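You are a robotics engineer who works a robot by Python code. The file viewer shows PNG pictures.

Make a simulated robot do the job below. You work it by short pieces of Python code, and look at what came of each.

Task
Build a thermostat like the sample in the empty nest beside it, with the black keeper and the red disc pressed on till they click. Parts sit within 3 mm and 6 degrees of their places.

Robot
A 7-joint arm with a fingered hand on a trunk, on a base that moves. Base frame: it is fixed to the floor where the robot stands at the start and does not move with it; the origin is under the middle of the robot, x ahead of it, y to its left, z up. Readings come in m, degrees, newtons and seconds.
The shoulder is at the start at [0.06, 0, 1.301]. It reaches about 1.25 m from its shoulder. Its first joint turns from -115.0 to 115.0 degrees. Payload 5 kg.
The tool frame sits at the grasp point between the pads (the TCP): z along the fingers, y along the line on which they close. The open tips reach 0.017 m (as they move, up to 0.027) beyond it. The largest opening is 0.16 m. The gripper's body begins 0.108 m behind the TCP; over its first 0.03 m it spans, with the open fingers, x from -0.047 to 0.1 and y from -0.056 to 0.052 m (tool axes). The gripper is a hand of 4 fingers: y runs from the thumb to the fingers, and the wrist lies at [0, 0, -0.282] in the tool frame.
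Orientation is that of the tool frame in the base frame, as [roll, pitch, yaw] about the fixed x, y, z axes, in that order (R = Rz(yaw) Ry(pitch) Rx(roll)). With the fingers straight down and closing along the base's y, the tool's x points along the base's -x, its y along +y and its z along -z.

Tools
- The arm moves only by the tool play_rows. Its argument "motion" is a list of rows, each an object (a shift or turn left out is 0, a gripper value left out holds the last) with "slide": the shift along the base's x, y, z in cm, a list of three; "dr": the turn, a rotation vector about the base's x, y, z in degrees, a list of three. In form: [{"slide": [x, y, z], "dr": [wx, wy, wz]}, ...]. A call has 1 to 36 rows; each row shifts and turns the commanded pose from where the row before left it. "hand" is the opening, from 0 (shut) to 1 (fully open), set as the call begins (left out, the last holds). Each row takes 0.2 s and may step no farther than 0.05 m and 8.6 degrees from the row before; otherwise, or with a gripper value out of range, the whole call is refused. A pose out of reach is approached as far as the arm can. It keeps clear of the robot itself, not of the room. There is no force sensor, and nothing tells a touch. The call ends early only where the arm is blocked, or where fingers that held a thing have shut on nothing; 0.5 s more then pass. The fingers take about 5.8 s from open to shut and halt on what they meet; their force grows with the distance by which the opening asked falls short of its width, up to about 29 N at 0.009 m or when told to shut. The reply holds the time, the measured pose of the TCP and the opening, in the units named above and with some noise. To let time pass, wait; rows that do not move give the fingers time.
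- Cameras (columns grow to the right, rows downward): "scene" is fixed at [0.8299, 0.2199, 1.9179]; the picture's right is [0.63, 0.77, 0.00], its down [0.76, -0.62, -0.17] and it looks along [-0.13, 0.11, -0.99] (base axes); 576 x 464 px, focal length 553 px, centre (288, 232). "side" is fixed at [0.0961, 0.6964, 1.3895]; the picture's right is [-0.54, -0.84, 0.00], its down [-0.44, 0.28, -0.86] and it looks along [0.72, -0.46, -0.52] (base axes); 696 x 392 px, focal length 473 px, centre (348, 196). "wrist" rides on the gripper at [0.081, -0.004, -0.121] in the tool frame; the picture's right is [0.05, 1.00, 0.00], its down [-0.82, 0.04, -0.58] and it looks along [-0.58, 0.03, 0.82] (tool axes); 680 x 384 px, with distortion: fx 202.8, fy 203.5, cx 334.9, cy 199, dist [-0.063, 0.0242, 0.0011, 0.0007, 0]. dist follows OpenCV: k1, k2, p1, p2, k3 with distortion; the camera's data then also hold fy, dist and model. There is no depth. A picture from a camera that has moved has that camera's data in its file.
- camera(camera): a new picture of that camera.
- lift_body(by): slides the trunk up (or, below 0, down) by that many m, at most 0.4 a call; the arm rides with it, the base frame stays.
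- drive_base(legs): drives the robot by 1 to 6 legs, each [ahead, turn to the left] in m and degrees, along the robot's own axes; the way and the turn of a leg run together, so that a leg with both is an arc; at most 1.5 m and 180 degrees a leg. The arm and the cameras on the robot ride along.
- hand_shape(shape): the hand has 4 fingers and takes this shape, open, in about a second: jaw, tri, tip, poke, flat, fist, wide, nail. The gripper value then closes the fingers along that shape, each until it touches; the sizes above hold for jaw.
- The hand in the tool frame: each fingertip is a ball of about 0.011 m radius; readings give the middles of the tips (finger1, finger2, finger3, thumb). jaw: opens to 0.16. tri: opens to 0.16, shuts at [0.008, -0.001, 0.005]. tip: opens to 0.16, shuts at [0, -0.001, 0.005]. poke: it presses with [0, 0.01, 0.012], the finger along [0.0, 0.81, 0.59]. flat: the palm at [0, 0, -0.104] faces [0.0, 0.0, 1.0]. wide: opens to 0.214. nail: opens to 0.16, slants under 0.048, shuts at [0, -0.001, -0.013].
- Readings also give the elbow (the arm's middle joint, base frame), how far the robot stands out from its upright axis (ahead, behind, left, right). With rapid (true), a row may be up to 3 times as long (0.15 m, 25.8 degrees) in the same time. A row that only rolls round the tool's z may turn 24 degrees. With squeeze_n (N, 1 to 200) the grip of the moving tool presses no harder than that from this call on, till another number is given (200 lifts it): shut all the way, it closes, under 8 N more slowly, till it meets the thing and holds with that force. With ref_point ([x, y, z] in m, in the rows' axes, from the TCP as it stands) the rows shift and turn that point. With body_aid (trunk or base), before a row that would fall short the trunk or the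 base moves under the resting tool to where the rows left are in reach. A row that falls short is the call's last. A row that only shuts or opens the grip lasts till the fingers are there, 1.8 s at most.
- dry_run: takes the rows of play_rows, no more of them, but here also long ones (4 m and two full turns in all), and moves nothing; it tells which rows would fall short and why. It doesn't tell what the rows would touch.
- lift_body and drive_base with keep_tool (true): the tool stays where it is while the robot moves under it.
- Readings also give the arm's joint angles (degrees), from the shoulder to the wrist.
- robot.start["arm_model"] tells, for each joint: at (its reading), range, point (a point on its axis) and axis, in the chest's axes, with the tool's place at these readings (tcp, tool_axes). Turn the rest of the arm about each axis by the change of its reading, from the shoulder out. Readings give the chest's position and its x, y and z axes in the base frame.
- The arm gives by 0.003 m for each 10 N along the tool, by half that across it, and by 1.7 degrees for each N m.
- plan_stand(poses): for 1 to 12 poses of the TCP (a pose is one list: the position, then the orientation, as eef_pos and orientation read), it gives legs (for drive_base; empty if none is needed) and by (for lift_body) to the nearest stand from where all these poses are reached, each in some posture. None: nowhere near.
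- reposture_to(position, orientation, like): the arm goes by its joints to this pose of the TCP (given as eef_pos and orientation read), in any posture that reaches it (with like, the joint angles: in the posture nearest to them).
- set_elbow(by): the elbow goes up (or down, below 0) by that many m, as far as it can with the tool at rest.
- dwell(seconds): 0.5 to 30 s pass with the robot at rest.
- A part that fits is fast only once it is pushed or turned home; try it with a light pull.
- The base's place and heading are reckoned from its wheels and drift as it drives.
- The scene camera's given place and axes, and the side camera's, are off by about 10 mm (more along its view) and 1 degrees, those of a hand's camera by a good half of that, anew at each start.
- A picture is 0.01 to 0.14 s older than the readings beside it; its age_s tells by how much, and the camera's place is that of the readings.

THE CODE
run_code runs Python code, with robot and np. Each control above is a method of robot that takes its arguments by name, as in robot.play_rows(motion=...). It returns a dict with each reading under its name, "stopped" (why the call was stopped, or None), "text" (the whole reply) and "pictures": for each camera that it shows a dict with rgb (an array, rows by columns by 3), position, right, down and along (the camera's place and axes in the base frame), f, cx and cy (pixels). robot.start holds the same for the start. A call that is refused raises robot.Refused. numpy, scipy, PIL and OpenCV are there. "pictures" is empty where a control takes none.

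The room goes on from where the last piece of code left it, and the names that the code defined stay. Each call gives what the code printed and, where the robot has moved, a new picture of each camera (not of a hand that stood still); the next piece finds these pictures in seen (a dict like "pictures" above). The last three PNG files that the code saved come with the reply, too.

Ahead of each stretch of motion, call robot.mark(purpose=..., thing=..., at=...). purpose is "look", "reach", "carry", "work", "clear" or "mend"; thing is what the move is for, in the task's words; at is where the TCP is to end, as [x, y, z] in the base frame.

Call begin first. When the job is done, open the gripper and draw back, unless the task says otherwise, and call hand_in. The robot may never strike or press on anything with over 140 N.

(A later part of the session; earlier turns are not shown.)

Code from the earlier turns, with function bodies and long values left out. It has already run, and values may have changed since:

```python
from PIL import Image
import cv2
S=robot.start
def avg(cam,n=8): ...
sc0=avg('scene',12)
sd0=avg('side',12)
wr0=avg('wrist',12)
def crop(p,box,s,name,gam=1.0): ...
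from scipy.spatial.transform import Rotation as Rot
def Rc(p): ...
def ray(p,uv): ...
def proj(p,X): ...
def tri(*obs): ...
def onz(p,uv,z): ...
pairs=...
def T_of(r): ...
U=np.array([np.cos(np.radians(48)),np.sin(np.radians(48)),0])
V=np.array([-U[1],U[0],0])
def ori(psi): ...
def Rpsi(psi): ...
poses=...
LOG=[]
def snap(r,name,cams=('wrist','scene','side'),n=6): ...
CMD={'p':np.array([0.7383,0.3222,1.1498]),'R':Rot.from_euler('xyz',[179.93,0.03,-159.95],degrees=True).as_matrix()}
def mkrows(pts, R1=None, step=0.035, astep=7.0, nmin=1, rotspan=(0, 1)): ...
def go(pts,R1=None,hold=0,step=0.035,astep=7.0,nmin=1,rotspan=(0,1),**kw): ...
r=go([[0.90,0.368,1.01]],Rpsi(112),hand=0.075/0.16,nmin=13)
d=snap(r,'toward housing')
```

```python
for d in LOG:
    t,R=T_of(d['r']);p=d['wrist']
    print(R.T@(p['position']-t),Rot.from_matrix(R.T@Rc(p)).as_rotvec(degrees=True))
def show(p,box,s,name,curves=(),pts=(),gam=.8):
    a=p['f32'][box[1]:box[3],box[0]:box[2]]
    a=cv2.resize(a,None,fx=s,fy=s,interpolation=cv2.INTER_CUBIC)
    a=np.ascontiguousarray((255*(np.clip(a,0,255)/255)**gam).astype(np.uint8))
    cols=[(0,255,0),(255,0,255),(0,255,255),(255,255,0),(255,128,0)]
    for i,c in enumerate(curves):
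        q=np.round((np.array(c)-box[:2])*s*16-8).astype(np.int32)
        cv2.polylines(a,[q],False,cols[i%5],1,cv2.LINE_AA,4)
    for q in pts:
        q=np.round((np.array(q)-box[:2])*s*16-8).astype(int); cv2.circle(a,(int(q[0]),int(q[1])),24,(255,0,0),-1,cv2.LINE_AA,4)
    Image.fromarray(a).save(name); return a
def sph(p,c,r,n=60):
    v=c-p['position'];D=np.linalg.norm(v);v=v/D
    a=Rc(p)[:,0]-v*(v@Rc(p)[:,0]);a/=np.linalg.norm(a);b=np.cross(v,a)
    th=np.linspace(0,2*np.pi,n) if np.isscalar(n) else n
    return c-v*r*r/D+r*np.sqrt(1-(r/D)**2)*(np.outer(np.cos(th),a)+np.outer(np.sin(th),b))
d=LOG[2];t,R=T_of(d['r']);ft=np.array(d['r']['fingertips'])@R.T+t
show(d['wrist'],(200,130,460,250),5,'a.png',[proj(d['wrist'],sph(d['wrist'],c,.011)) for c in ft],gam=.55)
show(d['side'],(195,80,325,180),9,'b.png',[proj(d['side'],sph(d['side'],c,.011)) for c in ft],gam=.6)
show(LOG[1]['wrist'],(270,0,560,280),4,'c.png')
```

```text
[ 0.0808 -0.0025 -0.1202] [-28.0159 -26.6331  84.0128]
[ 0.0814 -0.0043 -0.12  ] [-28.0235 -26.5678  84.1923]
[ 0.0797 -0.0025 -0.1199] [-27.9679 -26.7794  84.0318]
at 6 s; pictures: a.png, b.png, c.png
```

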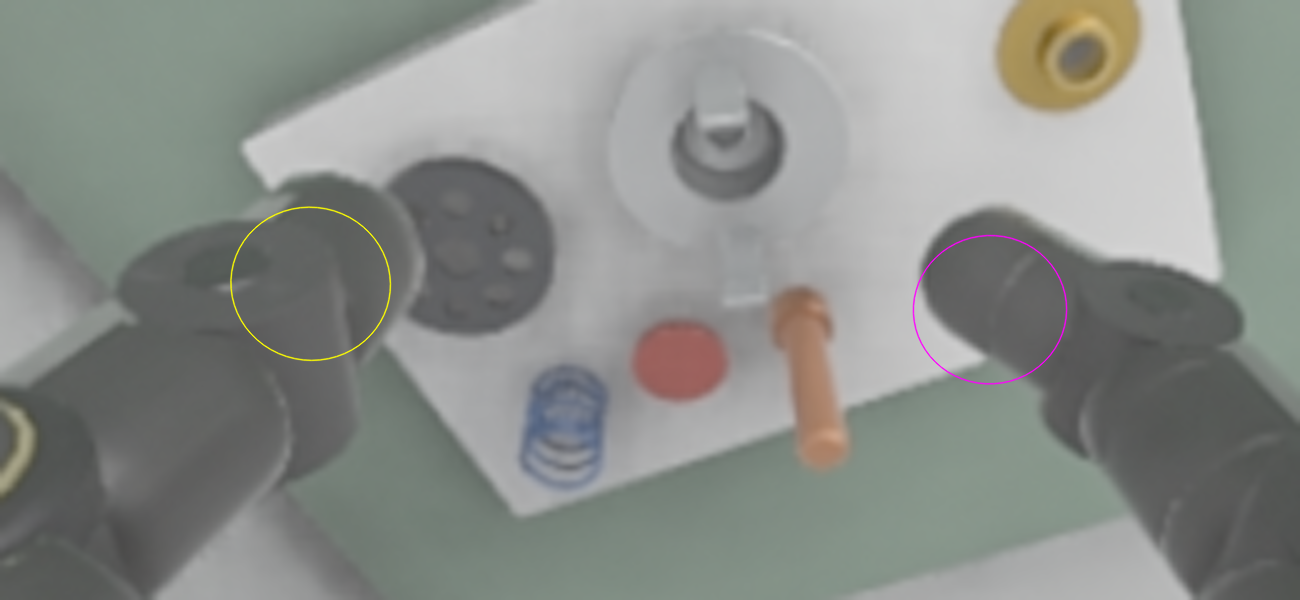

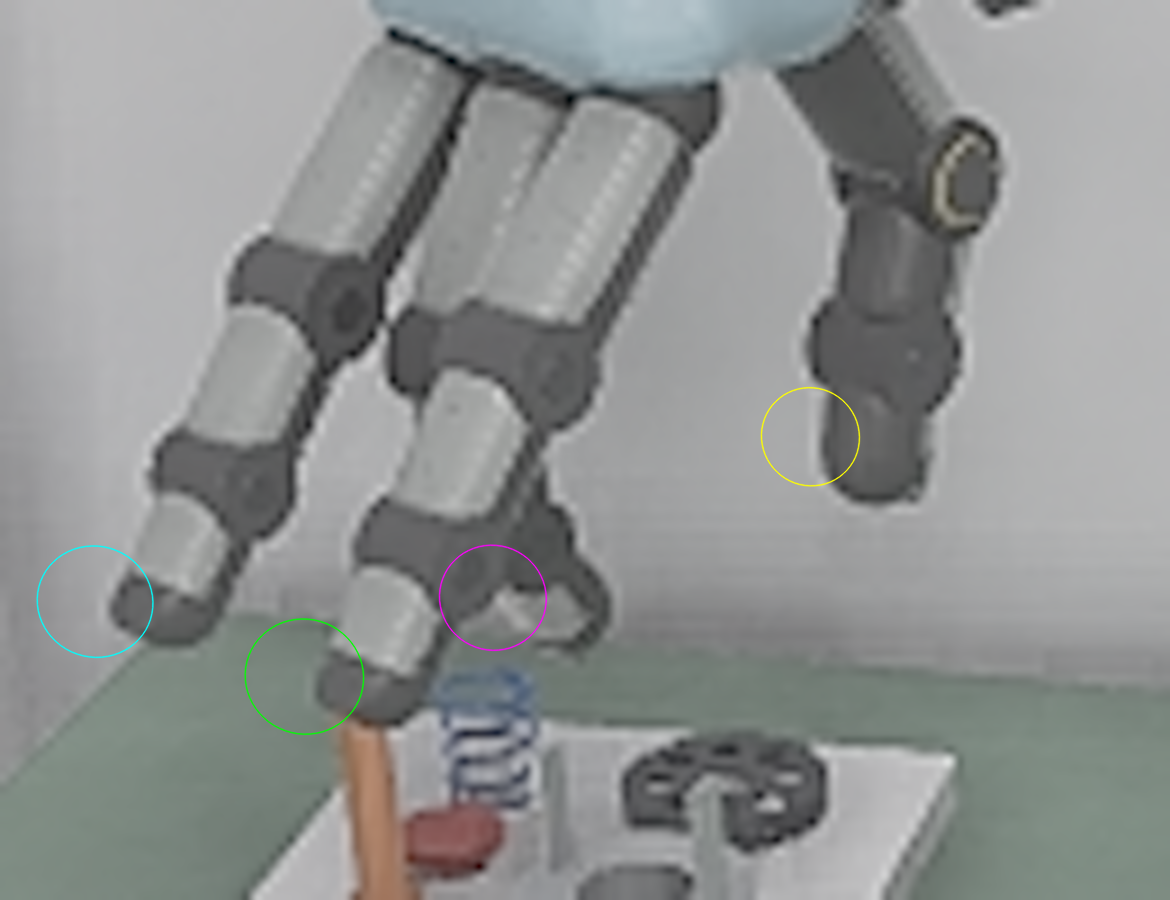

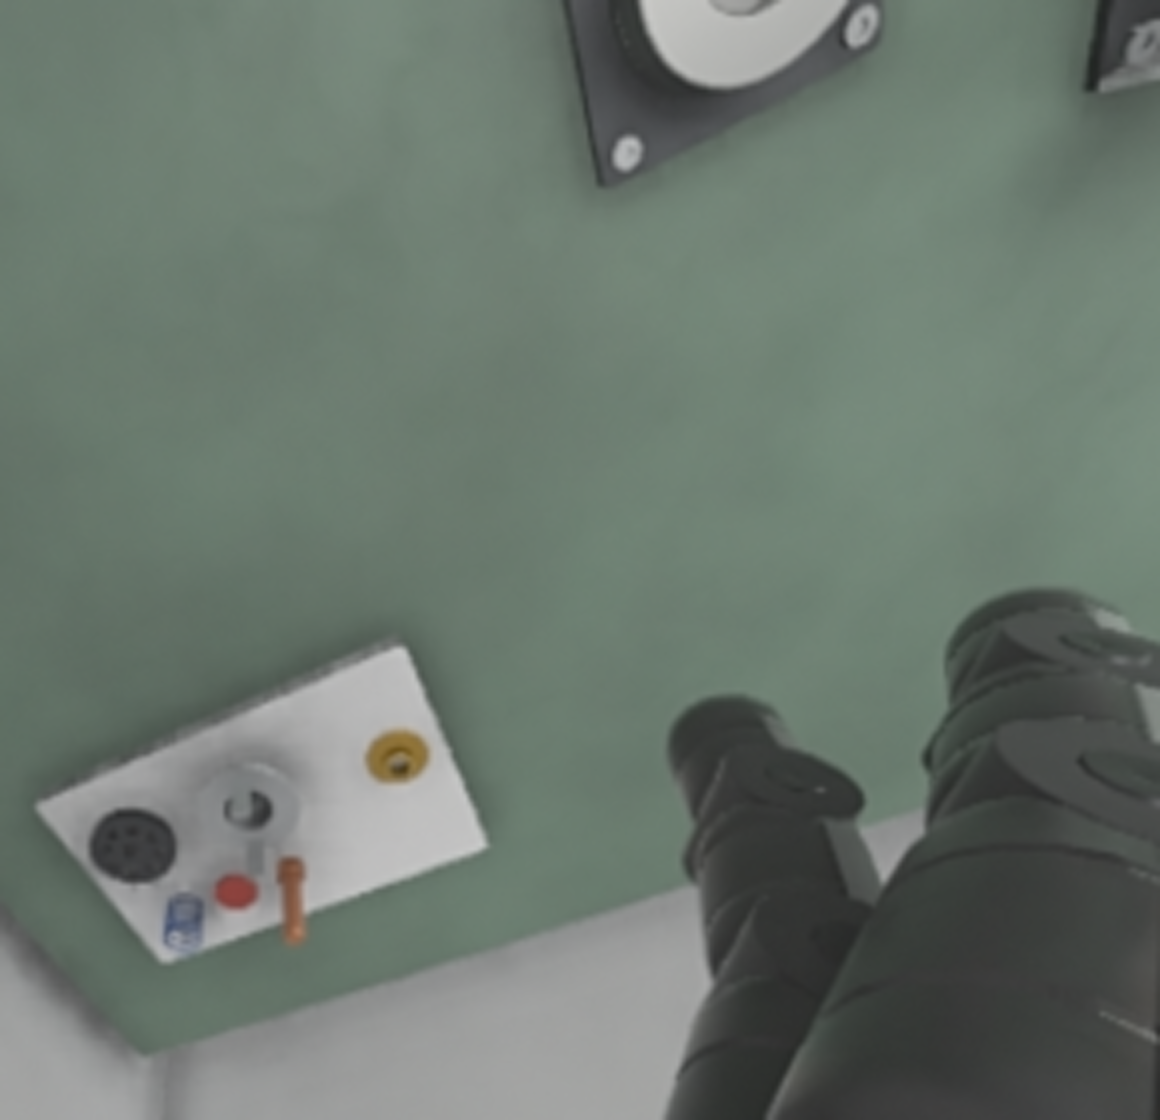

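```python
print(r['pictures'].keys(), seen['wrist']['position'],LOG[2]['wrist']['position'],[r['pictures'][k]['position'] for k in r['pictures']])
M0t=np.array([0.0808,-0.0036,-0.1206]);M0R=Rot.from_rotvec([-28.0,-26.66,84.08],degrees=True).as_matrix()
def tool_from_cam(p):
    R=Rc(p)@M0R.T; return p['position']-R@M0t,R
PAR={};PRI={}
def par(n,v,s):
    PAR[n]=np.atleast_1d(np.array(v,float));PRI[n]=(PAR[n].copy(),np.ones_like(PAR[n])*np.array(s,float))
def rv(v): return cv2.Rodrigues(np.radians(np.array(v,float)))[0]
par('scene',[0]*6,[.012]*3+[1]*3);par('side',[0]*6,[.012]*3+[1]*3);par('mount',[0]*6,[.006]*3+[.6]*3)
def addpose(i): par('w%d'%i,[0]*6,[.0002]*3+[.03]*3)
par('w0',[0]*6,[.004,.004,.0003,.03,.03,.4]);addpose(1);addpose(2)
def tool(i,Q=None):
    Q=PAR if Q is None else Q
    if 'T' not in LOG[i]: LOG[i]['T']=tool_from_cam(LOG[i]['wrist'])
    t,R=LOG[i]['T'];w=Q.get('w%d'%i)
    return (t,R) if w is None else (t+w[:3],rv(w[3:])@R)
def cam(v,Q=None):
    Q=PAR if Q is None else Q
    i,c=v;p=dict(LOG[i][c])
    if c=='wrist':
        t,R=tool(i,Q);m=Q['mount'];p['position']=t+R@(M0t+m[:3]);M=R@rv(m[3:])@M0R
    else:
        if 'R0' not in LOG[i][c]: LOG[i][c]['R0']=Rc(p)
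        m=Q[c];M=rv(m[3:])@LOG[i][c]['R0'];p['position']=p['position']+m[:3]
    p['right'],p['down'],p['along']=M.T;p['M']=M;return p
def Rc(p):
    if 'M' in p: return p['M']
    M=np.stack([p['right'],p['down'],p['along']],1); u,s,vt=np.linalg.svd(M); return u@vt
PO=[]  # point obs: view, fn(Q)->X, uv, sigma
def pt(name,obs,s=.6):
    X,_=tri(*[(cam(v),uv) for v,uv in obs]);par(name,X,1)
    for v,uv in obs: PO.append((v,(lambda Q,n=name:Q[n]),np.array(uv),s,name))
SC=(0,'scene');SD=(0,'side');W=lambda i:(i,'wrist')
w1=lambda x,y:(W(1),(270+x/4,y/4));w2=lambda x,y:(W(2),(220+x/5,100+y/5));w0=lambda x,y:(W(0),(480+x/7,y/7))
pp=lambda k:[(SC,pairs[k][0]),(SD,pairs[k][1])]
pt('p_nest',pp('nest'));pt('p_sred',pp('samp_red'))
pt('p_brass',pp('brass_top')+[w1(400,767),w2(981,206)])
pt('p_pin',pp('pin_top')+[w1(295,936),w2(723,598)])
pt('p_hous',pp('hous')+[w1(248,808),w2(629,298)])
pt('p_red',pp('red')+[w1(236,891),w2(580,512)])
pt('p_keep',pp('keeper')+[w1(133,848),w2(358,406)])
pt('p_TL',pp('trayTL')+[w1(404,646),(W(2),(426,76.5))])
pt('p_TR',pp('trayTR')+[w1(489,846)])
pt('p_BL',pp('trayBL')+[w1(35,805),w2(141,296)])
pt('p_tBL',pp('tableBL')+[(W(0),(283,175)),(W(1),(122,58))],1.)
pt('p_tBR',pp('tableBR')+[w1(146,1055),w2(385,848)],1.)
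pt('s_BL',[(SC,(220+96/6,992/6)),(SD,(215+1028/6,260+154/6)),w0(254,278)],.4)
pt('s_BR',[(SC,(220+350/6,1006/6)),w0(365,582),w1(627,153)],.4)
pt('s_TR',[(SC,(220+365/6,765/6)),(SD,(215+654/6,260+336/6)),w1(862,24)],.4)
pt('s_TL',[(SC,(220+114/6,750/6)),(SD,(215+992/6,260+381/6))],.4)
pt('ss_BL',[(SC,(220+284/6,507/6)),(SD,(215+708/6,260+650/6))],.4)
def tip(i,c,loc,uv,s=1.):
    PO.append(((i,c),(lambda Q,i=i,loc=np.array(loc):tool(i,Q)[0]+tool(i,Q)[1]@loc),np.array(uv),s,'tip'))
for loc,(x,y) in zip([[.03,.091,.006],[0,.091,.006],[-.03,.091,.006],[0,-.093,.004]],[(367,592),(260,552),(163,514),(877,408)]): tip(0,'side',loc,(410+x/8,20+y/8),.7)
for loc,(x,y) in zip([[.03,.1254,-.0148],[-.03,.1254,-.0148],[0,-.0505,.004]],[(375,672),(168,592),(877,448)]): tip(2,'side',loc,(195+x/9,80+y/9),.7)
tip(2,'wrist',[0,.0485,.006],(200+997/5,130+282/5),1.2);tip(2,'wrist',[0,-.0505,.004],(200+332/5,130+263/5),1.2)
tip(1,'wrist',[0,.091,.006],(270+730/4,752/4),1.2)
EO=[];XO=[]
XO.append(lambda Q:np.array([Q['s_BL'][2]-Q['s_BR'][2],Q['s_BL'][2]-Q['s_TR'][2],Q['s_BL'][2]-Q['s_TL'][2],Q['s_BL'][2]-Q['ss_BL'][2],Q['p_TL'][2]-Q['p_TR'][2],Q['p_TL'][2]-Q['p_BL'][2],Q['p_tBL'][2]-Q['p_tBR'][2]])/.0002)
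def resid(Q):
    cs={};out=[]
    def C(v):
        if v not in cs: cs[v]=cam(v,Q)
        return cs[v]
    for v,f,uv,s,n in PO: out.append((proj(C(v),f(Q))[0]-uv)/s)
    for e in EO:
        if len(e['t']): out.append(((proj(C(e['v']),e['f'](Q,C(e['v']),e['t']))-e['uv'])*e['n']).sum(1)/e['s'])
    for f in XO: out.append(f(Q))
    return np.concatenate(out)
def solve(names=None,it=6,res=None):
    res=res or resid
    names=names or list(PAR);idx=[(n,k) for n in names for k in range(len(PAR[n]))]
    for _ in range(it):
        r0=res(PAR);J=np.zeros((len(r0),len(idx)))
        for j,(n,k) in enumerate(idx):
            h=1e-6;PAR[n][k]+=h;J[:,j]=(res(PAR)-r0)/h;PAR[n][k]-=h
        w=1/(1+(r0/2)**2)
        ps=np.array([PRI[n][1][k] for n,k in idx]);pr=np.array([PAR[n][k]-PRI[n][0][k] for n,k in idx])
        H=J.T@(J*w[:,None])+np.diag(1/ps**2);dx=-np.linalg.solve(H,J.T@(w*r0)+pr/ps**2)
        for j,(n,k) in enumerate(idx): PAR[n][k]+=dx[j]
    sd=np.sqrt(np.diag(np.linalg.inv(H)))
    for n in names: SIG[n]=np.array([sd[j] for j,(m,k) in enumerate(idx) if m==n])
    return np.sqrt(np.mean(res(PAR)**2))
SIG={}
print(solve())
for n in PAR: print(n,PAR[n],SIG[n])
for v,f,uv,s,n in PO:
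    e=proj(cam(v),f(PAR))[0]-uv
    if np.abs(e).max()>.8 or n=='tip': print(v,n,e)
```

```text
dict_keys([]) [0.8275 0.3348 1.1315] [0.8275 0.3348 1.1315] []
0.35015959695277865
scene [-0.0018  0.0024  0.0033  0.8454 -0.4916  0.6322] [0.007  0.0073 0.0037 0.4095 0.3799 0.1906]
side [-0.0136  0.0013  0.0037 -0.2459 -0.127   1.4033] [0.0032 0.003  0.0038 0.1954 0.1998 0.1899]
mount [-0.0006  0.     -0.0025  0.0693 -1.0314  0.2784] [0.0008 0.0007 0.001  0.1747 0.157  0.1811]
w0 [ 0.0009  0.0006 -0.     -0.0034 -0.0002  0.2327] [0.0014 0.0014 0.0003 0.0297 0.0299 0.2003]
w1 [ 0.      0.      0.      0.0042 -0.0062  0.0005] [0.0002 0.0002 0.0002 0.0297 0.0298 0.0297]
w2 [-0.     -0.     -0.     -0.0009  0.0054 -0.0023] [0.0002 0.0002 0.0002 0.0299 0.0299 0.0298]
p_nest [0.5323 0.4076 0.9113] [0.0016 0.0014 0.0018]
p_sred [0.438  0.5579 0.9681] [0.0019 0.0017 0.0019]
p_brass [0.8653 0.4585 0.9023] [0.001  0.0009 0.0016]
p_pin [0.963  0.437  0.9511] [0.0013 0.0009 0.0015]
p_hous [0.9188 0.3909 0.9105] [0.0012 0.0008 0.0018]
p_red [0.9891 0.4111 0.8999] [0.0015 0.0009 0.0019]
p_keep [0.9825 0.3414 0.8985] [0.0016 0.0009 0.0021]
p_TL [0.8049 0.4293 0.8907] [0.0009 0.0008 0.0013]
p_TR [0.9024 0.5422 0.8907] [0.0014 0.0012 0.0013]
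p_BL [0.9794 0.2789 0.8907] [0.0014 0.001  0.0013]
p_tBL [ 0.8015 -0.0316  0.877 ] [0.002  0.0023 0.0025]
p_tBR [1.2    0.4172 0.877 ] [0.003  0.0017 0.0025]
s_BL [0.5355 0.3499 0.888 ] [0.0014 0.0013 0.0015]
s_BR [0.5898 0.4113 0.888 ] [0.0012 0.0011 0.0015]
s_TR [0.5287 0.4656 0.888 ] [0.0014 0.0013 0.0015]
s_TL [0.4741 0.4041 0.888 ] [0.0016 0.0015 0.0015]
ss_BL [0.442  0.5003 0.888 ] [0.0017 0.0016 0.0015]
(0, 'side') p_TL [-0.9747 -0.1239]
(2, 'wrist') p_tBR [-0.4168 -0.9999]
(0, 'side') tip [-0.6021 -0.0561]
(0, 'side') tip [ 0.218  -0.2183]
(0, 'side') tip [ 0.4732 -0.3488]
(0, 'side') tip [0.1421 0.1396]
(2, 'side') tip [0.1332 0.3744]
(2, 'side') tip [0.6231 0.5191]
(2, 'side') tip [-0.1972 -0.2199]
(2, 'wrist') tip [-0.3018  0.0264]
(2, 'wrist') tip [ 0.545  -0.1414]
(1, 'wrist') tip [0.3046 0.8812]
at 6 s; pictures: none, as the robot has not moved
```

```python
from scipy.ndimage import map_coordinates
def edges(p,X,Xd,rng=2.0,minG=6,pol=0):
    uv=proj(p,X);tg=proj(p,Xd)-uv;tg/=np.linalg.norm(tg,axis=1)[:,None];n=np.stack([tg[:,1],-tg[:,0]],1)
    s=np.arange(-rng-.75,rng+.76,.125)
    q=uv[:,None,:]+s[None,:,None]*n[:,None,:]
    if 'spl' not in p['cache']:
        from scipy.ndimage import spline_filter
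        p['cache']['spl']=[spline_filter(cv2.GaussianBlur(p['f32'][...,k],(0,0),.5)) for k in range(3)]
    I=np.stack([map_coordinates(p['cache']['spl'][k],[q[...,1]-.5,q[...,0]-.5],order=3,prefilter=False,mode='nearest') for k in range(3)],-1)
    D=(I[:,8:]-I[:,:-8]);G=np.linalg.norm(D,axis=-1);sm=s[4:-4]
    if np.any(pol): G=np.maximum(D@(np.ones(3)*pol/np.linalg.norm(np.ones(3)*pol)),0)
    k=G.argmax(1);ok=(k>1)&(k<len(sm)-2)&(G.max(1)>minG);k=np.clip(k,1,len(sm)-2);a=np.arange(len(k))
    den=G[a,k-1]-2*G[a,k]+G[a,k+1];off=sm[k]+.125*.5*(G[a,k-1]-G[a,k+1])/np.where(np.abs(den)<1e-9,-1,den)
    h,w=p['f32'].shape[:2];ok&=(uv[:,0]>4)&(uv[:,0]<w-4)&(uv[:,1]>4)&(uv[:,1]<h-4)
    return uv+off[:,None]*n,n,ok
_cam=cam
def cam(v,Q=None):
    LOG[v[0]][v[1]].setdefault('cache',{});return _cam(v,Q)
def circ(c,z,r,t): return np.stack([c[0]+r*np.cos(t),c[1]+r*np.sin(t),z+0*t],1)
def fcirc(cn,zn):
    # angle 0 = the side away from the camera
    def f(Q,p,t):
        c=Q[cn];a=np.arctan2(c[1]-p['position'][1],c[0]-p['position'][0]);return circ(c,Q[zn][0],Q[zn][1],a+np.radians(t))
    return f
def mk(v,f,t,name,s=.3,rng=2.,pol=0,minG=6,L=None):
    e=dict(v=v,f=f,t0=np.array(t,float),name=name,s=s,rng=rng,pol=pol,minG=minG);meas(e);(EO if L is None else L).append(e);return e
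def meas(e,rng=None):
    p=cam(e['v']);uv,n,ok=edges(p,e['f'](PAR,p,e['t0']),e['f'](PAR,p,e['t0']+1e-3),rng or e['rng'],e['minG'],e['pol'])
    e['t']=e['t0'][ok];e['uv']=uv[ok];e['n']=n[ok]
def A(*ab,st=10): return np.concatenate([np.arange(ab[i],ab[i+1]+.01,st) for i in range(0,len(ab),2)])
def ov(v,box,s,name,L=None,gam=.8):
    p=cam(v);L=[e for e in (EO if L is None else L) if e['v']==v]
    cs=[]
    for e in L:
        t=e['t0'];br=np.where(np.diff(t)>1.6*np.median(np.diff(t)))[0]+1
        cs+=[proj(p,e['f'](PAR,p,tt)) for tt in np.split(t,br)]
    return show(p,box,s,name,cs,[q for e in L for q in e['uv']],gam)
def rep(L=None):
    for e in (EO if L is None else L):
        if not len(e['t']): print(e['v'],e['name'],'none');continue
        p=cam(e['v']);x=((proj(p,e['f'](PAR,p,e['t']))-e['uv'])*e['n']).sum(1);print(e['v'],e['name'],len(x),'/',len(e['t0']),'med %.2f rms %.2f'%(np.median(x),np.sqrt(np.mean(x*x))))
par('nest',PAR['p_nest'][:2],1);par('nest_o',[.9113,.036],1);par('nest_i',[.9113,.019],1)
par('keep',PAR['p_keep'][:2],1);par('keep_t',[.8985,.027],1);par('keep_b',[.8907,.027],1)
par('red',PAR['p_red'][:2],1);par('red_t',[.8999,.014],1)
par('brass',PAR['p_brass'][:2],1);par('brass_t',[.893,.017],1);par('brass_b',[.8907,.017],1)
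par('hous',PAR['p_hous'][:2],1);par('hous_i',[.9105,.0135],1);par('hous_o',[.9105,.029],1)
par('tray',[.941,.4105,.8907,49.2,.149,.230],[1,1,1,90,1,1])
def ftray(k):
    def f(Q,p,t):
        x,y,z,a,w,l=Q['tray'];a=np.radians(a);u=np.array([np.cos(a),np.sin(a),0]);v=np.array([-u[1],u[0],0]);c=np.array([x,y,z])
        C=[c-u*w/2+v*l/2,c+u*w/2+v*l/2,c+u*w/2-v*l/2,c-u*w/2-v*l/2];return C[k]+np.outer(t,C[(k+1)%4]-C[k])
    return f
EO.clear()
XO[1:]=[lambda Q:np.array([Q['nest_o'][0]-Q['nest_i'][0],Q['keep_t'][1]-Q['keep_b'][1],Q['brass_t'][1]-Q['brass_b'][1],Q['brass_b'][0]-Q['tray'][2],Q['hous_i'][0]-Q['hous_o'][0]])/.0001]
FULL=A(-180,170)
for v,t in [(SC,FULL),(SD,A(-90,90)),(W(0),FULL),(W(1),FULL)]:
    mk(v,fcirc('nest','nest_o'),t,'nest_o')
for v,t in [(SC,A(-70,70)),(SD,A(60,300)),(W(0),FULL)]: mk(v,fcirc('nest','nest_i'),t,'nest_i',s=.5)
for v in [SC,W(1)]:
    mk(v,fcirc('keep','keep_t'),A(-85,85),'keep_t');mk(v,fcirc('keep','keep_b'),A(95,265),'keep_b')
mk(W(2),fcirc('keep','keep_t'),A(-15,85),'keep_t');mk(W(2),fcirc('keep','keep_b'),A(95,215),'keep_b');mk(SD,fcirc('keep','keep_t'),A(-85,85),'keep_t')
for v in [SC,SD,W(1),W(2)]:
    mk(v,fcirc('brass','brass_t'),A(-85,85,st=15) if v!=SD else A(-85,-45,45,85),'brass_t',s=.4);mk(v,fcirc('brass','brass_b'),A(95,265,st=15),'brass_b',s=.4)
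    mk(v,fcirc('red','red_t'),A(-100,100,st=20) if v!=SD else A(-90,60,st=15),'red',s=.4)
    mk(v,fcirc('hous','hous_i'),A(-130,130,st=15),'hous_i',s=.5)
mk(W(2),fcirc('hous','hous_o'),A(60,300),'hous_o',s=.6,minG=4)
T=np.linspace(.06,.94,14)
for v,ks in [(SC,[0,1,2]),(W(1),[0,1,2]),(W(2),[0]),(SD,[1])]:
    for k in ks: mk(v,ftray(k),T if v!=SD else T*.6,'tray%d'%k)
mk(W(2),ftray(1),np.r_[.35,.39,.43,.47,.51,.7,.74,.78,.82],'tray1');mk(W(2),ftray(2),T*.5,'tray2')
for it in range(3):
    print(solve(it=3))
    for e in EO: meas(e,1.5)
solve(it=3);rep()
for n in PAR: print(n,PAR[n],SIG[n])
ov(W(2),(240,60,460,250),5,'a.png');ov(SC,(345,240,445,385),7,'b.png');ov(SD,(190,140,410,340),5,'c.png')
```

```text
0.5067366327087514
0.47997875893244685
0.49488333173438986
(0, 'scene') nest_o 36 / 36 med 0.02 rms 0.12
(0, 'side') nest_o 19 / 19 med 0.01 rms 0.27
(0, 'wrist') nest_o 27 / 36 med 0.00 rms 0.18
(1, 'wrist') nest_o 12 / 36 med 0.05 rms 0.10
(0, 'scene') nest_i 15 / 15 med 0.07 rms 0.14
(0, 'side') nest_i 25 / 25 med 0.01 rms 0.14
(0, 'wrist') nest_i 36 / 36 med -0.08 rms 0.42
(0, 'scene') keep_t 18 / 18 med 0.04 rms 0.12
(0, 'scene') keep_b 18 / 18 med 0.00 rms 0.07
(1, 'wrist') keep_t 18 / 18 med -0.02 rms 0.11
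(1, 'wrist') keep_b 18 / 18 med -0.02 rms 0.12
(2, 'wrist') keep_t 11 / 11 med 0.08 rms 0.12
(2, 'wrist') keep_b 13 / 13 med -0.01 rms 0.09
(0, 'side') keep_t 18 / 18 med -0.04 rms 0.17
(0, 'scene') brass_t 12 / 12 med 0.08 rms 0.14
(0, 'scene') brass_b 12 / 12 med -0.01 rms 0.10
(0, 'scene') red 11 / 11 med 0.16 rms 0.17
(0, 'scene') hous_i 18 / 18 med 0.04 rms 0.13
(0, 'side') brass_t 10 / 10 med 0.04 rms 0.10
(0, 'side') brass_b 12 / 12 med 0.00 rms 0.25
(0, 'side') red 10 / 11 med 0.04 rms 0.55
(0, 'side') hous_i 18 / 18 med -0.07 rms 0.13
(1, 'wrist') brass_t 12 / 12 med 0.02 rms 0.11
(1, 'wrist') brass_b 12 / 12 med -0.15 rms 0.16
(1, 'wrist') red 11 / 11 med -0.22 rms 0.22
(1, 'wrist') hous_i 18 / 18 med -0.00 rms 0.21
(2, 'wrist') brass_t 12 / 12 med -0.05 rms 0.11
(2, 'wrist') brass_b 12 / 12 med 0.13 rms 0.18
(2, 'wrist') red 11 / 11 med 0.01 rms 0.07
(2, 'wrist') hous_i 18 / 18 med -0.01 rms 0.12
(2, 'wrist') hous_o 24 / 25 med 0.02 rms 0.40
(0, 'scene') tray0 10 / 14 med 0.18 rms 0.51
(0, 'scene') tray1 14 / 14 med 0.02 rms 0.15
(0, 'scene') tray2 10 / 14 med 0.04 rms 0.20
(1, 'wrist') tray0 10 / 14 med -0.28 rms 0.36
(1, 'wrist') tray1 14 / 14 med -0.04 rms 0.14
(1, 'wrist') tray2 10 / 14 med 0.02 rms 0.28
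(2, 'wrist') tray0 9 / 14 med 0.01 rms 0.11
(0, 'side') tray1 14 / 14 med 0.07 rms 0.08
(2, 'wrist') tray1 8 / 9 med -0.04 rms 0.10
(2, 'wrist') tray2 12 / 14 med -0.04 rms 0.44
scene [-0.0037 -0.0024  0.0041  1.133  -0.55    0.4638] [0.0043 0.0049 0.002  0.2783 0.2319 0.1247]
side [-0.0148  0.0036  0.0021 -0.2562 -0.3096  1.2695] [0.0021 0.0022 0.0021 0.1167 0.122  0.1336]
mount [-0.0005 -0.0005 -0.0026 -0.1554 -0.9748  0.3949] [0.0006 0.0006 0.0007 0.1007 0.0842 0.1277]
w0 [ 0.0004  0.0001 -0.0001  0.0007  0.0029  0.232 ] [0.001  0.0009 0.0003 0.0293 0.0298 0.1482]
w1 [ 0.0001  0.      0.0001 -0.0045 -0.0228  0.0076] [0.0002 0.0002 0.0002 0.0292 0.0288 0.0282]
w2 [-0.0001 -0.     -0.      0.0054  0.0184 -0.0113] [0.0002 0.0002 0.0002 0.0294 0.0291 0.0283]
p_nest [0.5316 0.4089 0.9115] [0.0012 0.0012 0.0015]
p_sred [0.4372 0.5596 0.9684] [0.0014 0.0013 0.0015]
p_brass [0.865  0.4587 0.9029] [0.0009 0.0008 0.0014]
p_pin [0.9627 0.4368 0.9515] [0.0011 0.0008 0.0014]
p_hous [0.9182 0.391  0.9112] [0.001  0.0008 0.0016]
p_red [0.9886 0.4111 0.9005] [0.0013 0.0009 0.0017]
p_keep [0.9816 0.3414 0.8993] [0.0013 0.0008 0.0017]
p_TL [0.8046 0.4297 0.8914] [0.0008 0.0008 0.0011]
p_TR [0.9024 0.5426 0.8914] [0.0012 0.001  0.0011]
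p_BL [0.9783 0.279  0.8914] [0.0011 0.0008 0.0011]
p_tBL [ 0.8    -0.0307  0.8771] [0.0016 0.0017 0.0019]
p_tBR [1.2002 0.4168 0.8771] [0.0023 0.0015 0.0019]
s_BL [0.5349 0.3512 0.8883] [0.0009 0.0009 0.0011]
s_BR [0.5893 0.4125 0.8883] [0.0008 0.0009 0.0011]
s_TR [0.5281 0.4669 0.8883] [0.0009 0.001  0.0011]
s_TL [0.4734 0.4057 0.8883] [0.0011 0.0011 0.0011]
ss_BL [0.4413 0.502  0.8883] [0.0012 0.0012 0.0011]
nest [0.5315 0.409 ] [0.0009 0.0009]
nest_o [0.9119 0.038 ] [0.0009 0.0001]
nest_i [0.9119 0.0196] [0.0009 0.0001]
keep [0.9819 0.3415] [0.0008 0.0006]
keep_t [0.8997 0.026 ] [0.0009 0.0001]
keep_b [0.8915 0.0259] [0.001  0.0001]
red [0.989  0.4112] [0.0008 0.0006]
red_t [0.9011 0.0138] [0.001  0.0002]
brass [0.8656 0.4593] [0.0007 0.0006]
brass_t [0.8928 0.0177] [0.0009 0.0001]
brass_b [0.8919 0.0177] [0.0008 0.0001]
hous [0.9185 0.3909] [0.0007 0.0005]
hous_i [0.9119 0.0137] [0.0009 0.0001]
hous_o [0.912  0.0286] [0.0009 0.0002]
tray [ 0.9596  0.4328  0.8919 49.1898  0.0922  0.231 ] [0.017  0.0197 0.0008 0.1795 0.0522 0.0006]
at 6 s; pictures: a.png, b.png, c.png
```

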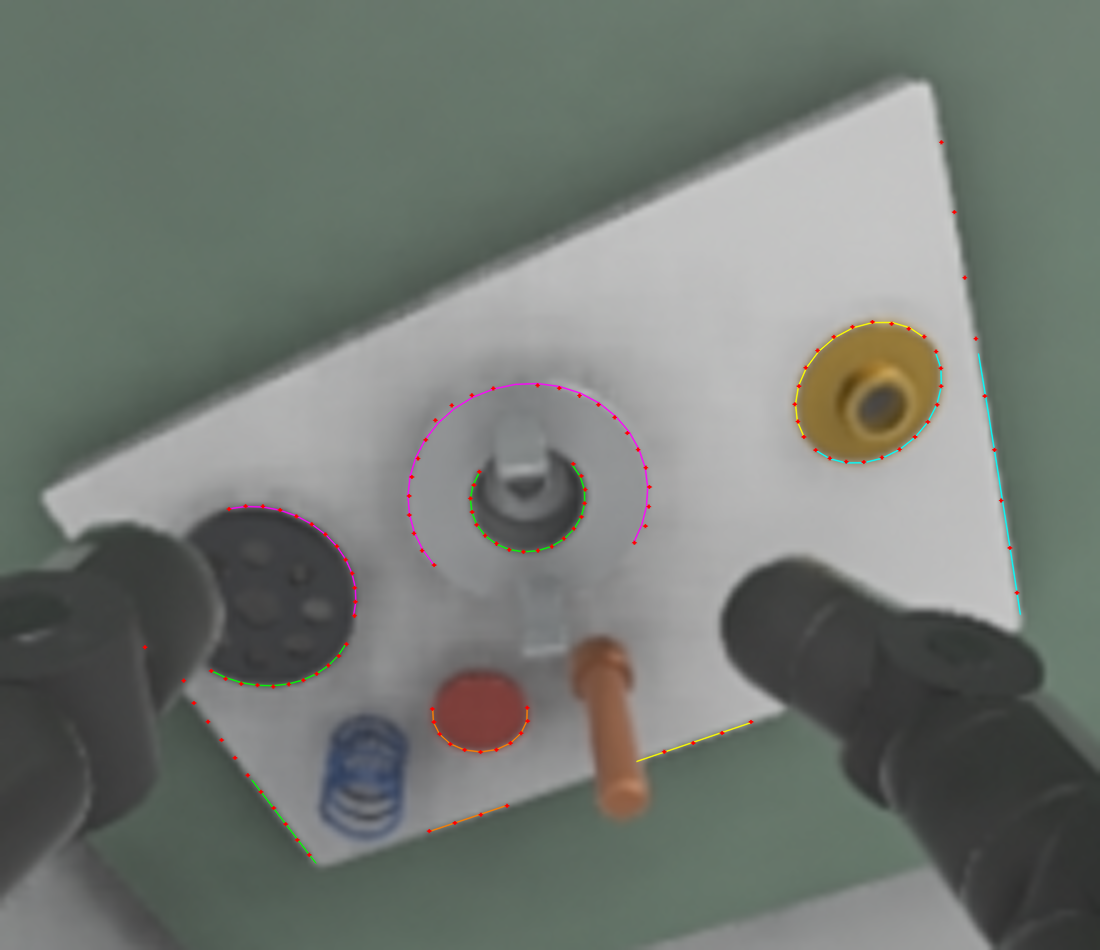

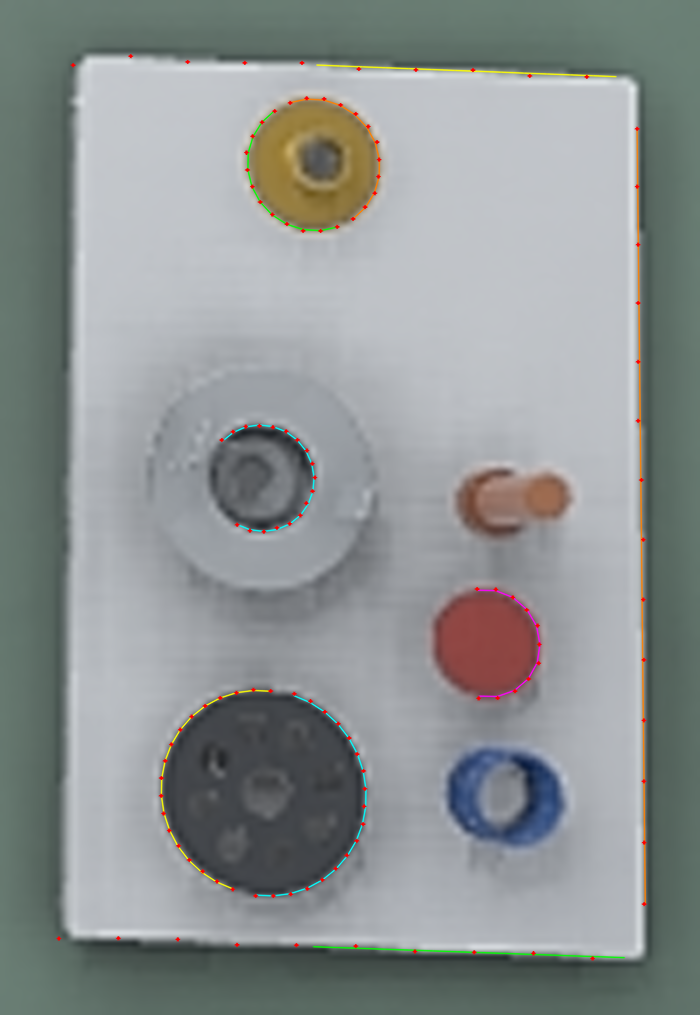

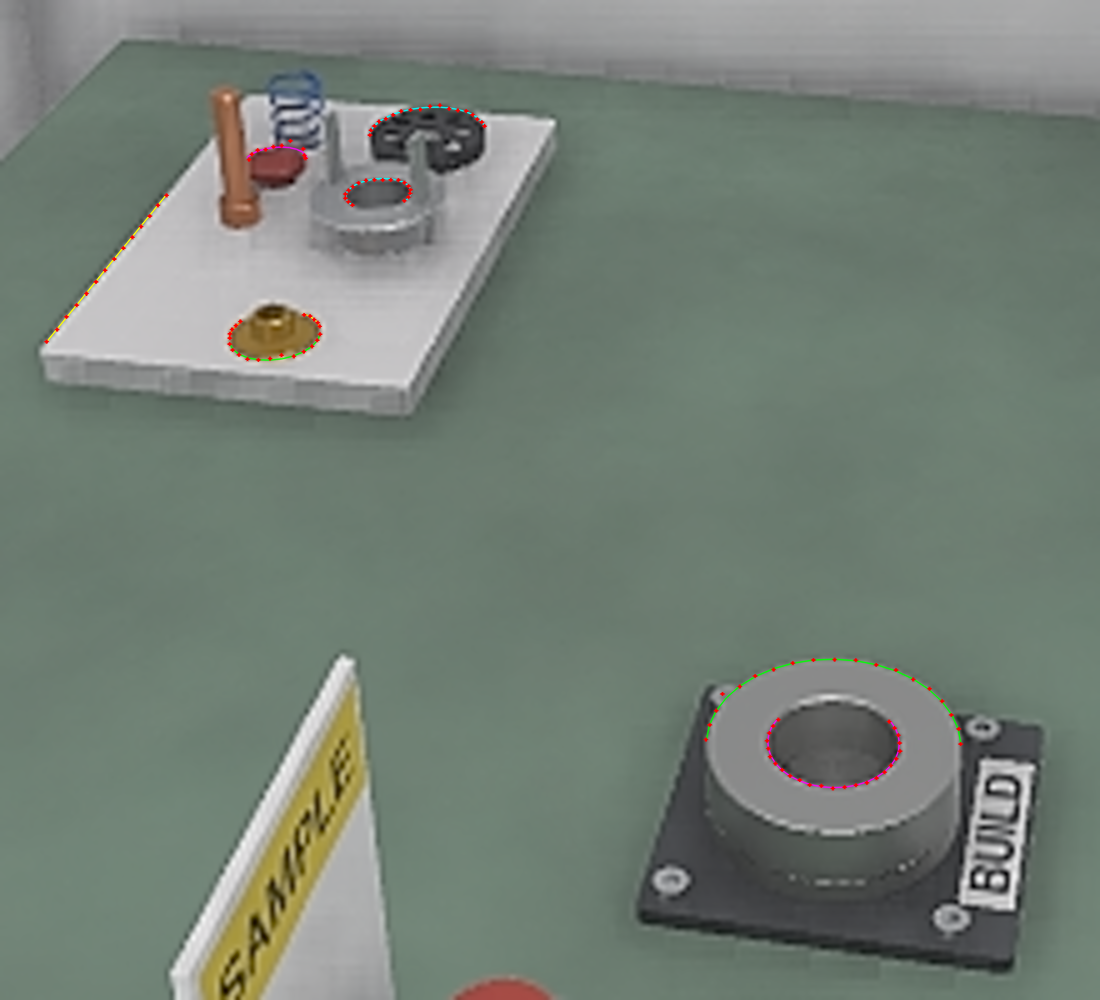

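```python
par('tray',[.941,.411,.8919,49.2,.149,.231],[1,1,1,90,.0002,1])
for e in EO: meas(e,1.5)
solve(it=3)
for e in EO: meas(e,1.5)
solve(it=3)
for n in ['mount','nest','nest_o','hous','hous_i','tray']: print(n,PAR[n])
show(cam(W(2)),(300,125,385,235),10,'a.png',gam=1)
show(cam(SD),(255,328,335,392),14,'b.png',gam=.7)
show(cam(SC),(262,30,316,90),17,'c.png',gam=.8)
```

```text
mount [-0.0006 -0.0005 -0.0029 -0.1615 -0.9068  0.4039]
nest [0.531  0.4092]
nest_o [0.9117 0.038 ]
hous [0.9185 0.3909]
hous_i [0.9116 0.0137]
tray [ 0.941   0.4115  0.8915 49.0868  0.149   0.2312]
at 6 s; pictures: a.png, b.png, c.png
```

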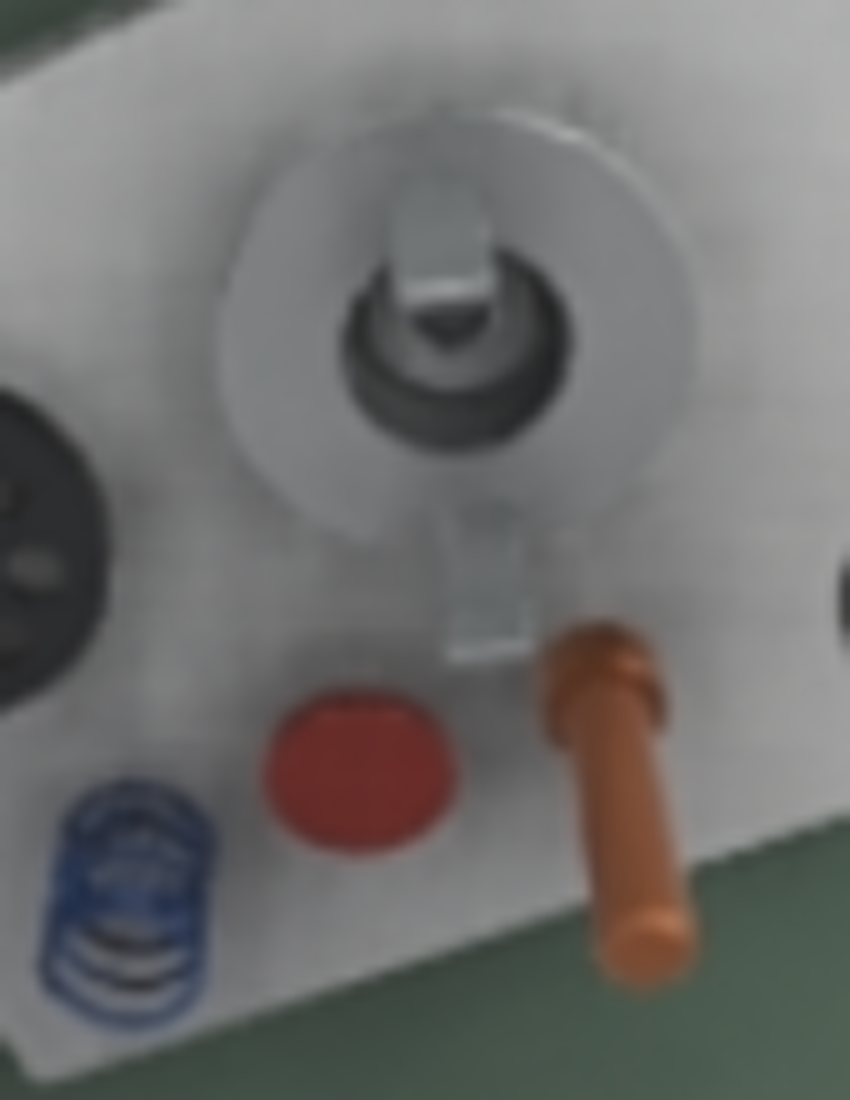

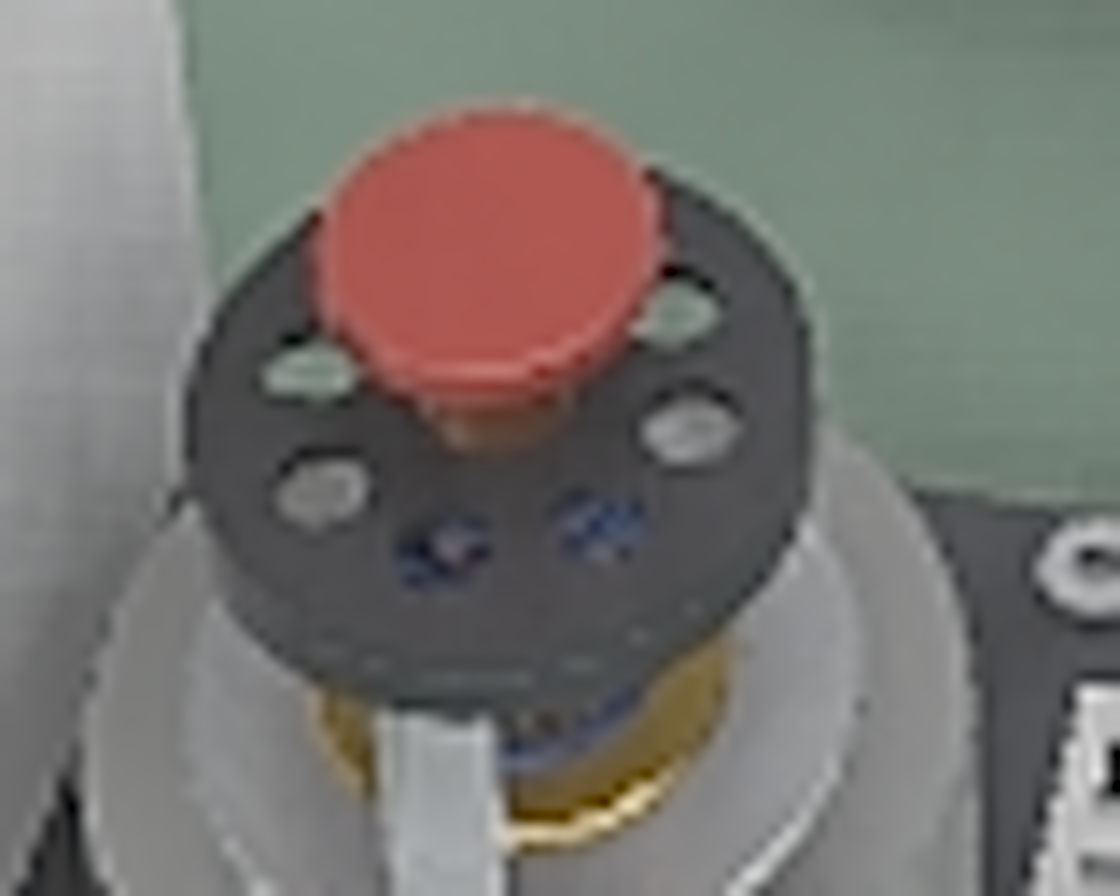

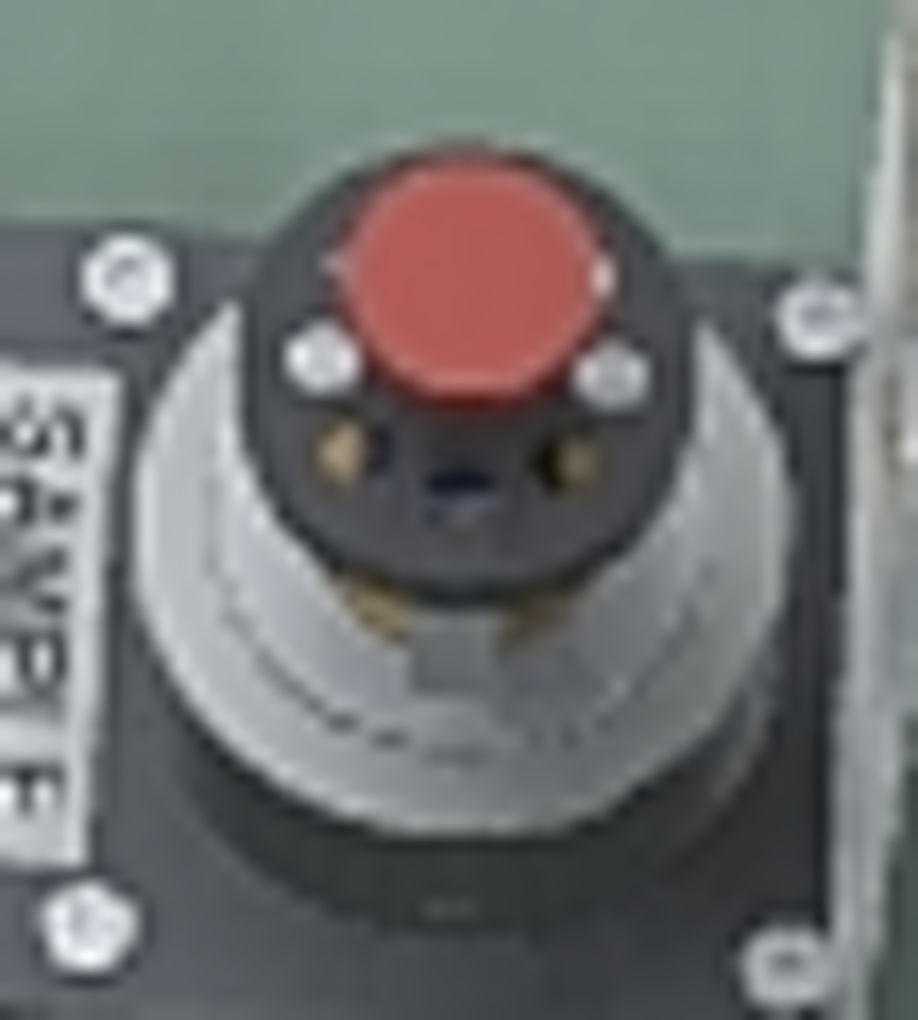

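```python
par('samp',PAR['p_sred'][:2],1);par('s_red',[.9684,.0138],1);par('s_keep',[.953,.026],1);par('s_keepb',[.945,.026],1);par('s_fl',[.915,.029],1);par('s_br',[.917,.0177],1)
c=PAR['samp']
def azr(X,c): return round(np.degrees(np.arctan2(X[1]-c[1],X[0]-c[0])),1),round(np.hypot(X[0]-c[0],X[1]-c[1])*1000,1)
mk(SC,fcirc('samp','nest_o'),A(70,290),'s_nest');mk(SD,fcirc('samp','nest_o'),A(-100,-60,60,90),'s_nest')
mk(SC,fcirc('samp','s_red'),A(-90,90,st=15),'s_red');mk(SD,fcirc('samp','s_red'),A(-90,90,st=15),'s_red')
mk(SC,fcirc('samp','s_keep'),A(-90,-30,30,90),'s_keep');mk(SD,fcirc('samp','s_keep'),A(-90,-45,45,90,st=7),'s_keep')
mk(SC,fcirc('samp','s_keepb'),A(100,260),'s_keepb');mk(SD,fcirc('samp','s_keepb'),A(100,260),'s_keepb')
for it in range(2):
    solve(it=2)
    for e in EO: meas(e,1.5)
solve(it=2);rep(EO[-8:])
for n in ['samp','s_red','s_keep','s_keepb','nest_o','nest','hous','hous_i','tray']: print(n,PAR[n])
c=PAR['samp']
print('sample post side',[azr(onz(cam(SD),(255+x/14,328+y/14),z),c) for x,y,z in [(436,722,.9425),(436,722,.940),(448,890,.922),(448,890,.92),(448,890,.918)]])
print('sample post scene',[azr(onz(cam(SC),(262+x/17,30+y/17),z),c) for x,y,z in [(452,692,.915)]])
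print('holes side',[azr(onz(cam(SD),(255+x/14,328+y/14),PAR['s_keep'][0]),c) for x,y in [(310,365),(322,485),(442,550),(600,527),(692,420),(672,305)]])
print('holes scene',[azr(onz(cam(SC),(262+x/17,30+y/17),PAR['s_keep'][0]),c) for x,y in [(322,357),(355,455),(460,500),(568,465),(610,375)]])
print('plate az',azr(PAR['s_TL'],PAR['s_BL']),azr(PAR['s_TR'],PAR['s_BR']))
h=PAR['hous']
for z in [.938,.94,.942,.944]:
    a=onz(cam(W(2)),(344.5,154.3),z);b=onz(cam(W(2)),(348.8,190.2),z);print(z,azr(a,h),azr(b,h),azr(b,a))
print('post width',np.linalg.norm(onz(cam(W(2)),(339.6,154.6),.942)-onz(cam(W(2)),(349.5,154),.942)))
print('pin',azr(PAR['p_pin'],h),PAR['p_pin'])
# finger outline in the tool plane x=0
t,R=tool(2)
def onx(uv,x=0,i=2):
    t,R=tool(i);o,d=ray(cam(W(i)),uv);o=R.T@(o-t);d=R.T@d;return (o+d*(x-o[0])/d[0])*1000
for n,(x,y),xx in [('f knuckle face centre',(1160,300),.0125),('f knuckle out',(1243,320),.0125),('f knuckle in',(1078,280),.0125),('th knuckle centre',(228,266),.014),('th out',(118,285),.014),('th in',(335,250),.014)]: print(n,onx((200+x/5,130+y/5),xx))
```

```text
(0, 'scene') s_nest 23 / 23 med -0.01 rms 0.36
(0, 'side') s_nest 9 / 9 med 0.01 rms 0.23
(0, 'scene') s_red 11 / 13 med 0.68 rms 0.90
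(0, 'side') s_red 11 / 13 med -0.20 rms 0.23
(0, 'scene') s_keep 14 / 14 med -0.10 rms 0.14
(0, 'side') s_keep 14 / 14 med 0.04 rms 0.13
(0, 'scene') s_keepb 16 / 17 med 0.04 rms 0.19
(0, 'side') s_keepb 15 / 17 med -0.06 rms 0.35
samp [0.4373 0.5602]
s_red [0.9678 0.0143]
s_keep [0.9506 0.026 ]
s_keepb [0.9412 0.0257]
nest_o [0.9117 0.038 ]
nest [0.531  0.4093]
hous [0.9185 0.391 ]
hous_i [0.9116 0.0137]
tray [ 0.941   0.4116  0.8915 49.0534  0.149   0.2312]
sample post side [(np.float64(142.1), np.float64(26.6)), (np.float64(140.7), np.float64(24.7)), (np.float64(141.4), np.float64(26.9)), (np.float64(140.4), np.float64(25.5)), (np.float64(139.2), np.float64(24.1))]
sample post scene [(np.float64(-41.3), np.float64(22.2))]
holes side [(np.float64(49.6), np.float64(16.4)), (np.float64(94.1), np.float64(16.8)), (np.float64(137.7), np.float64(16.5)), (np.float64(-177.2), np.float64(16.9)), (np.float64(-132.5), np.float64(16.5)), (np.float64(-88.2), np.float64(16.2))]
holes scene [(np.float64(-129.0), np.float64(16.2)), (np.float64(-86.0), np.float64(17.1)), (np.float64(-41.8), np.float64(16.9)), (np.float64(2.8), np.float64(16.8)), (np.float64(45.0), np.float64(15.9))]
plate az (np.float64(138.4), np.float64(82.4)) (np.float64(138.3), np.float64(82.1))
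0.938 (np.float64(-146.8), np.float64(19.4)) (np.float64(32.2), np.float64(25.6)) (np.float64(32.6), np.float64(45.0))
0.94 (np.float64(-146.8), np.float64(20.3)) (np.float64(32.2), np.float64(24.3)) (np.float64(32.6), np.float64(44.6))
0.942 (np.float64(-146.9), np.float64(21.2)) (np.float64(32.2), np.float64(23.0)) (np.float64(32.6), np.float64(44.1))
0.944 (np.float64(-146.9), np.float64(22.1)) (np.float64(32.2), np.float64(21.6)) (np.float64(32.6), np.float64(43.7))
post width 0.010059524731686463
pin (np.float64(46.0), np.float64(63.8)) [0.9628 0.4369 0.9513]
f knuckle face centre [ 12.5     60.9522 -16.9929]
f knuckle out [ 12.5     70.2047 -20.8488]
f knuckle in [ 12.5     51.5165 -12.9663]
th knuckle centre [ 14.     -55.388  -19.2918]
th out [ 14.     -66.7854 -24.2057]
th in [ 14.     -43.5027 -14.7837]
at 6 s; pictures: none, as the robot has not moved
```

```python
def after(r,name,n=6):
    d=snap(r,name,n=n);i=len(LOG)-1;t,R=tool(i)
    print(' tool by cam',t,'minus cmd mm',(t-CMD['p'])*1000,'rot err',Rot.from_matrix(R@CMD['R'].T).as_rotvec(degrees=True));return i
print(tool(2)[0]-CMD['p'],tool(1)[0])
robot.mark(purpose='reach',thing='thermostat housing',at=[0.9185,0.391,0.919])
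r=go([[0.9185,0.391,0.965],[0.9185,0.391,0.9185]],Rpsi(122.6),step=.02,rotspan=(0,.6),hand=.07/.16)
i=after(r,'at housing')
p=cam(W(i));th=np.linspace(0,2*np.pi,60)
show(p,(230,110,460,300),5,'a.png',[proj(p,circ(PAR[c],*PAR[z],th)) for c,z in [('hous','hous_i'),('hous','hous_o'),('red','red_t'),('keep','keep_t'),('brass','brass_t')]])
```

```text
[0.001  0.001  0.0011] [0.738  0.3216 1.1492]
rows 7 err mm [-0.1  1.3  0.5] stopped None
3 at housing stopped None t 8.0 [0.9184, 0.3923, 0.919] [179.8, 0.2, -147.5] open 0.0701 [[0.0305, 0.1234, -0.0153], [0.0007, 0.0463, 0.0058], [-0.03, 0.1238, -0.0145], [-0.0005, -0.0479, 0.0049]] [2.5, 60.0, 13.3, 79.7, -16.9, 42.2, -85.3]
 tool by cam [0.9187 0.3916 0.9183] minus cmd mm [ 0.1979  0.6393 -0.163 ] rot err [ 0.2998  0.0066 -0.2221]
at 8 s; pictures: scene, wrist, side, a.png
```

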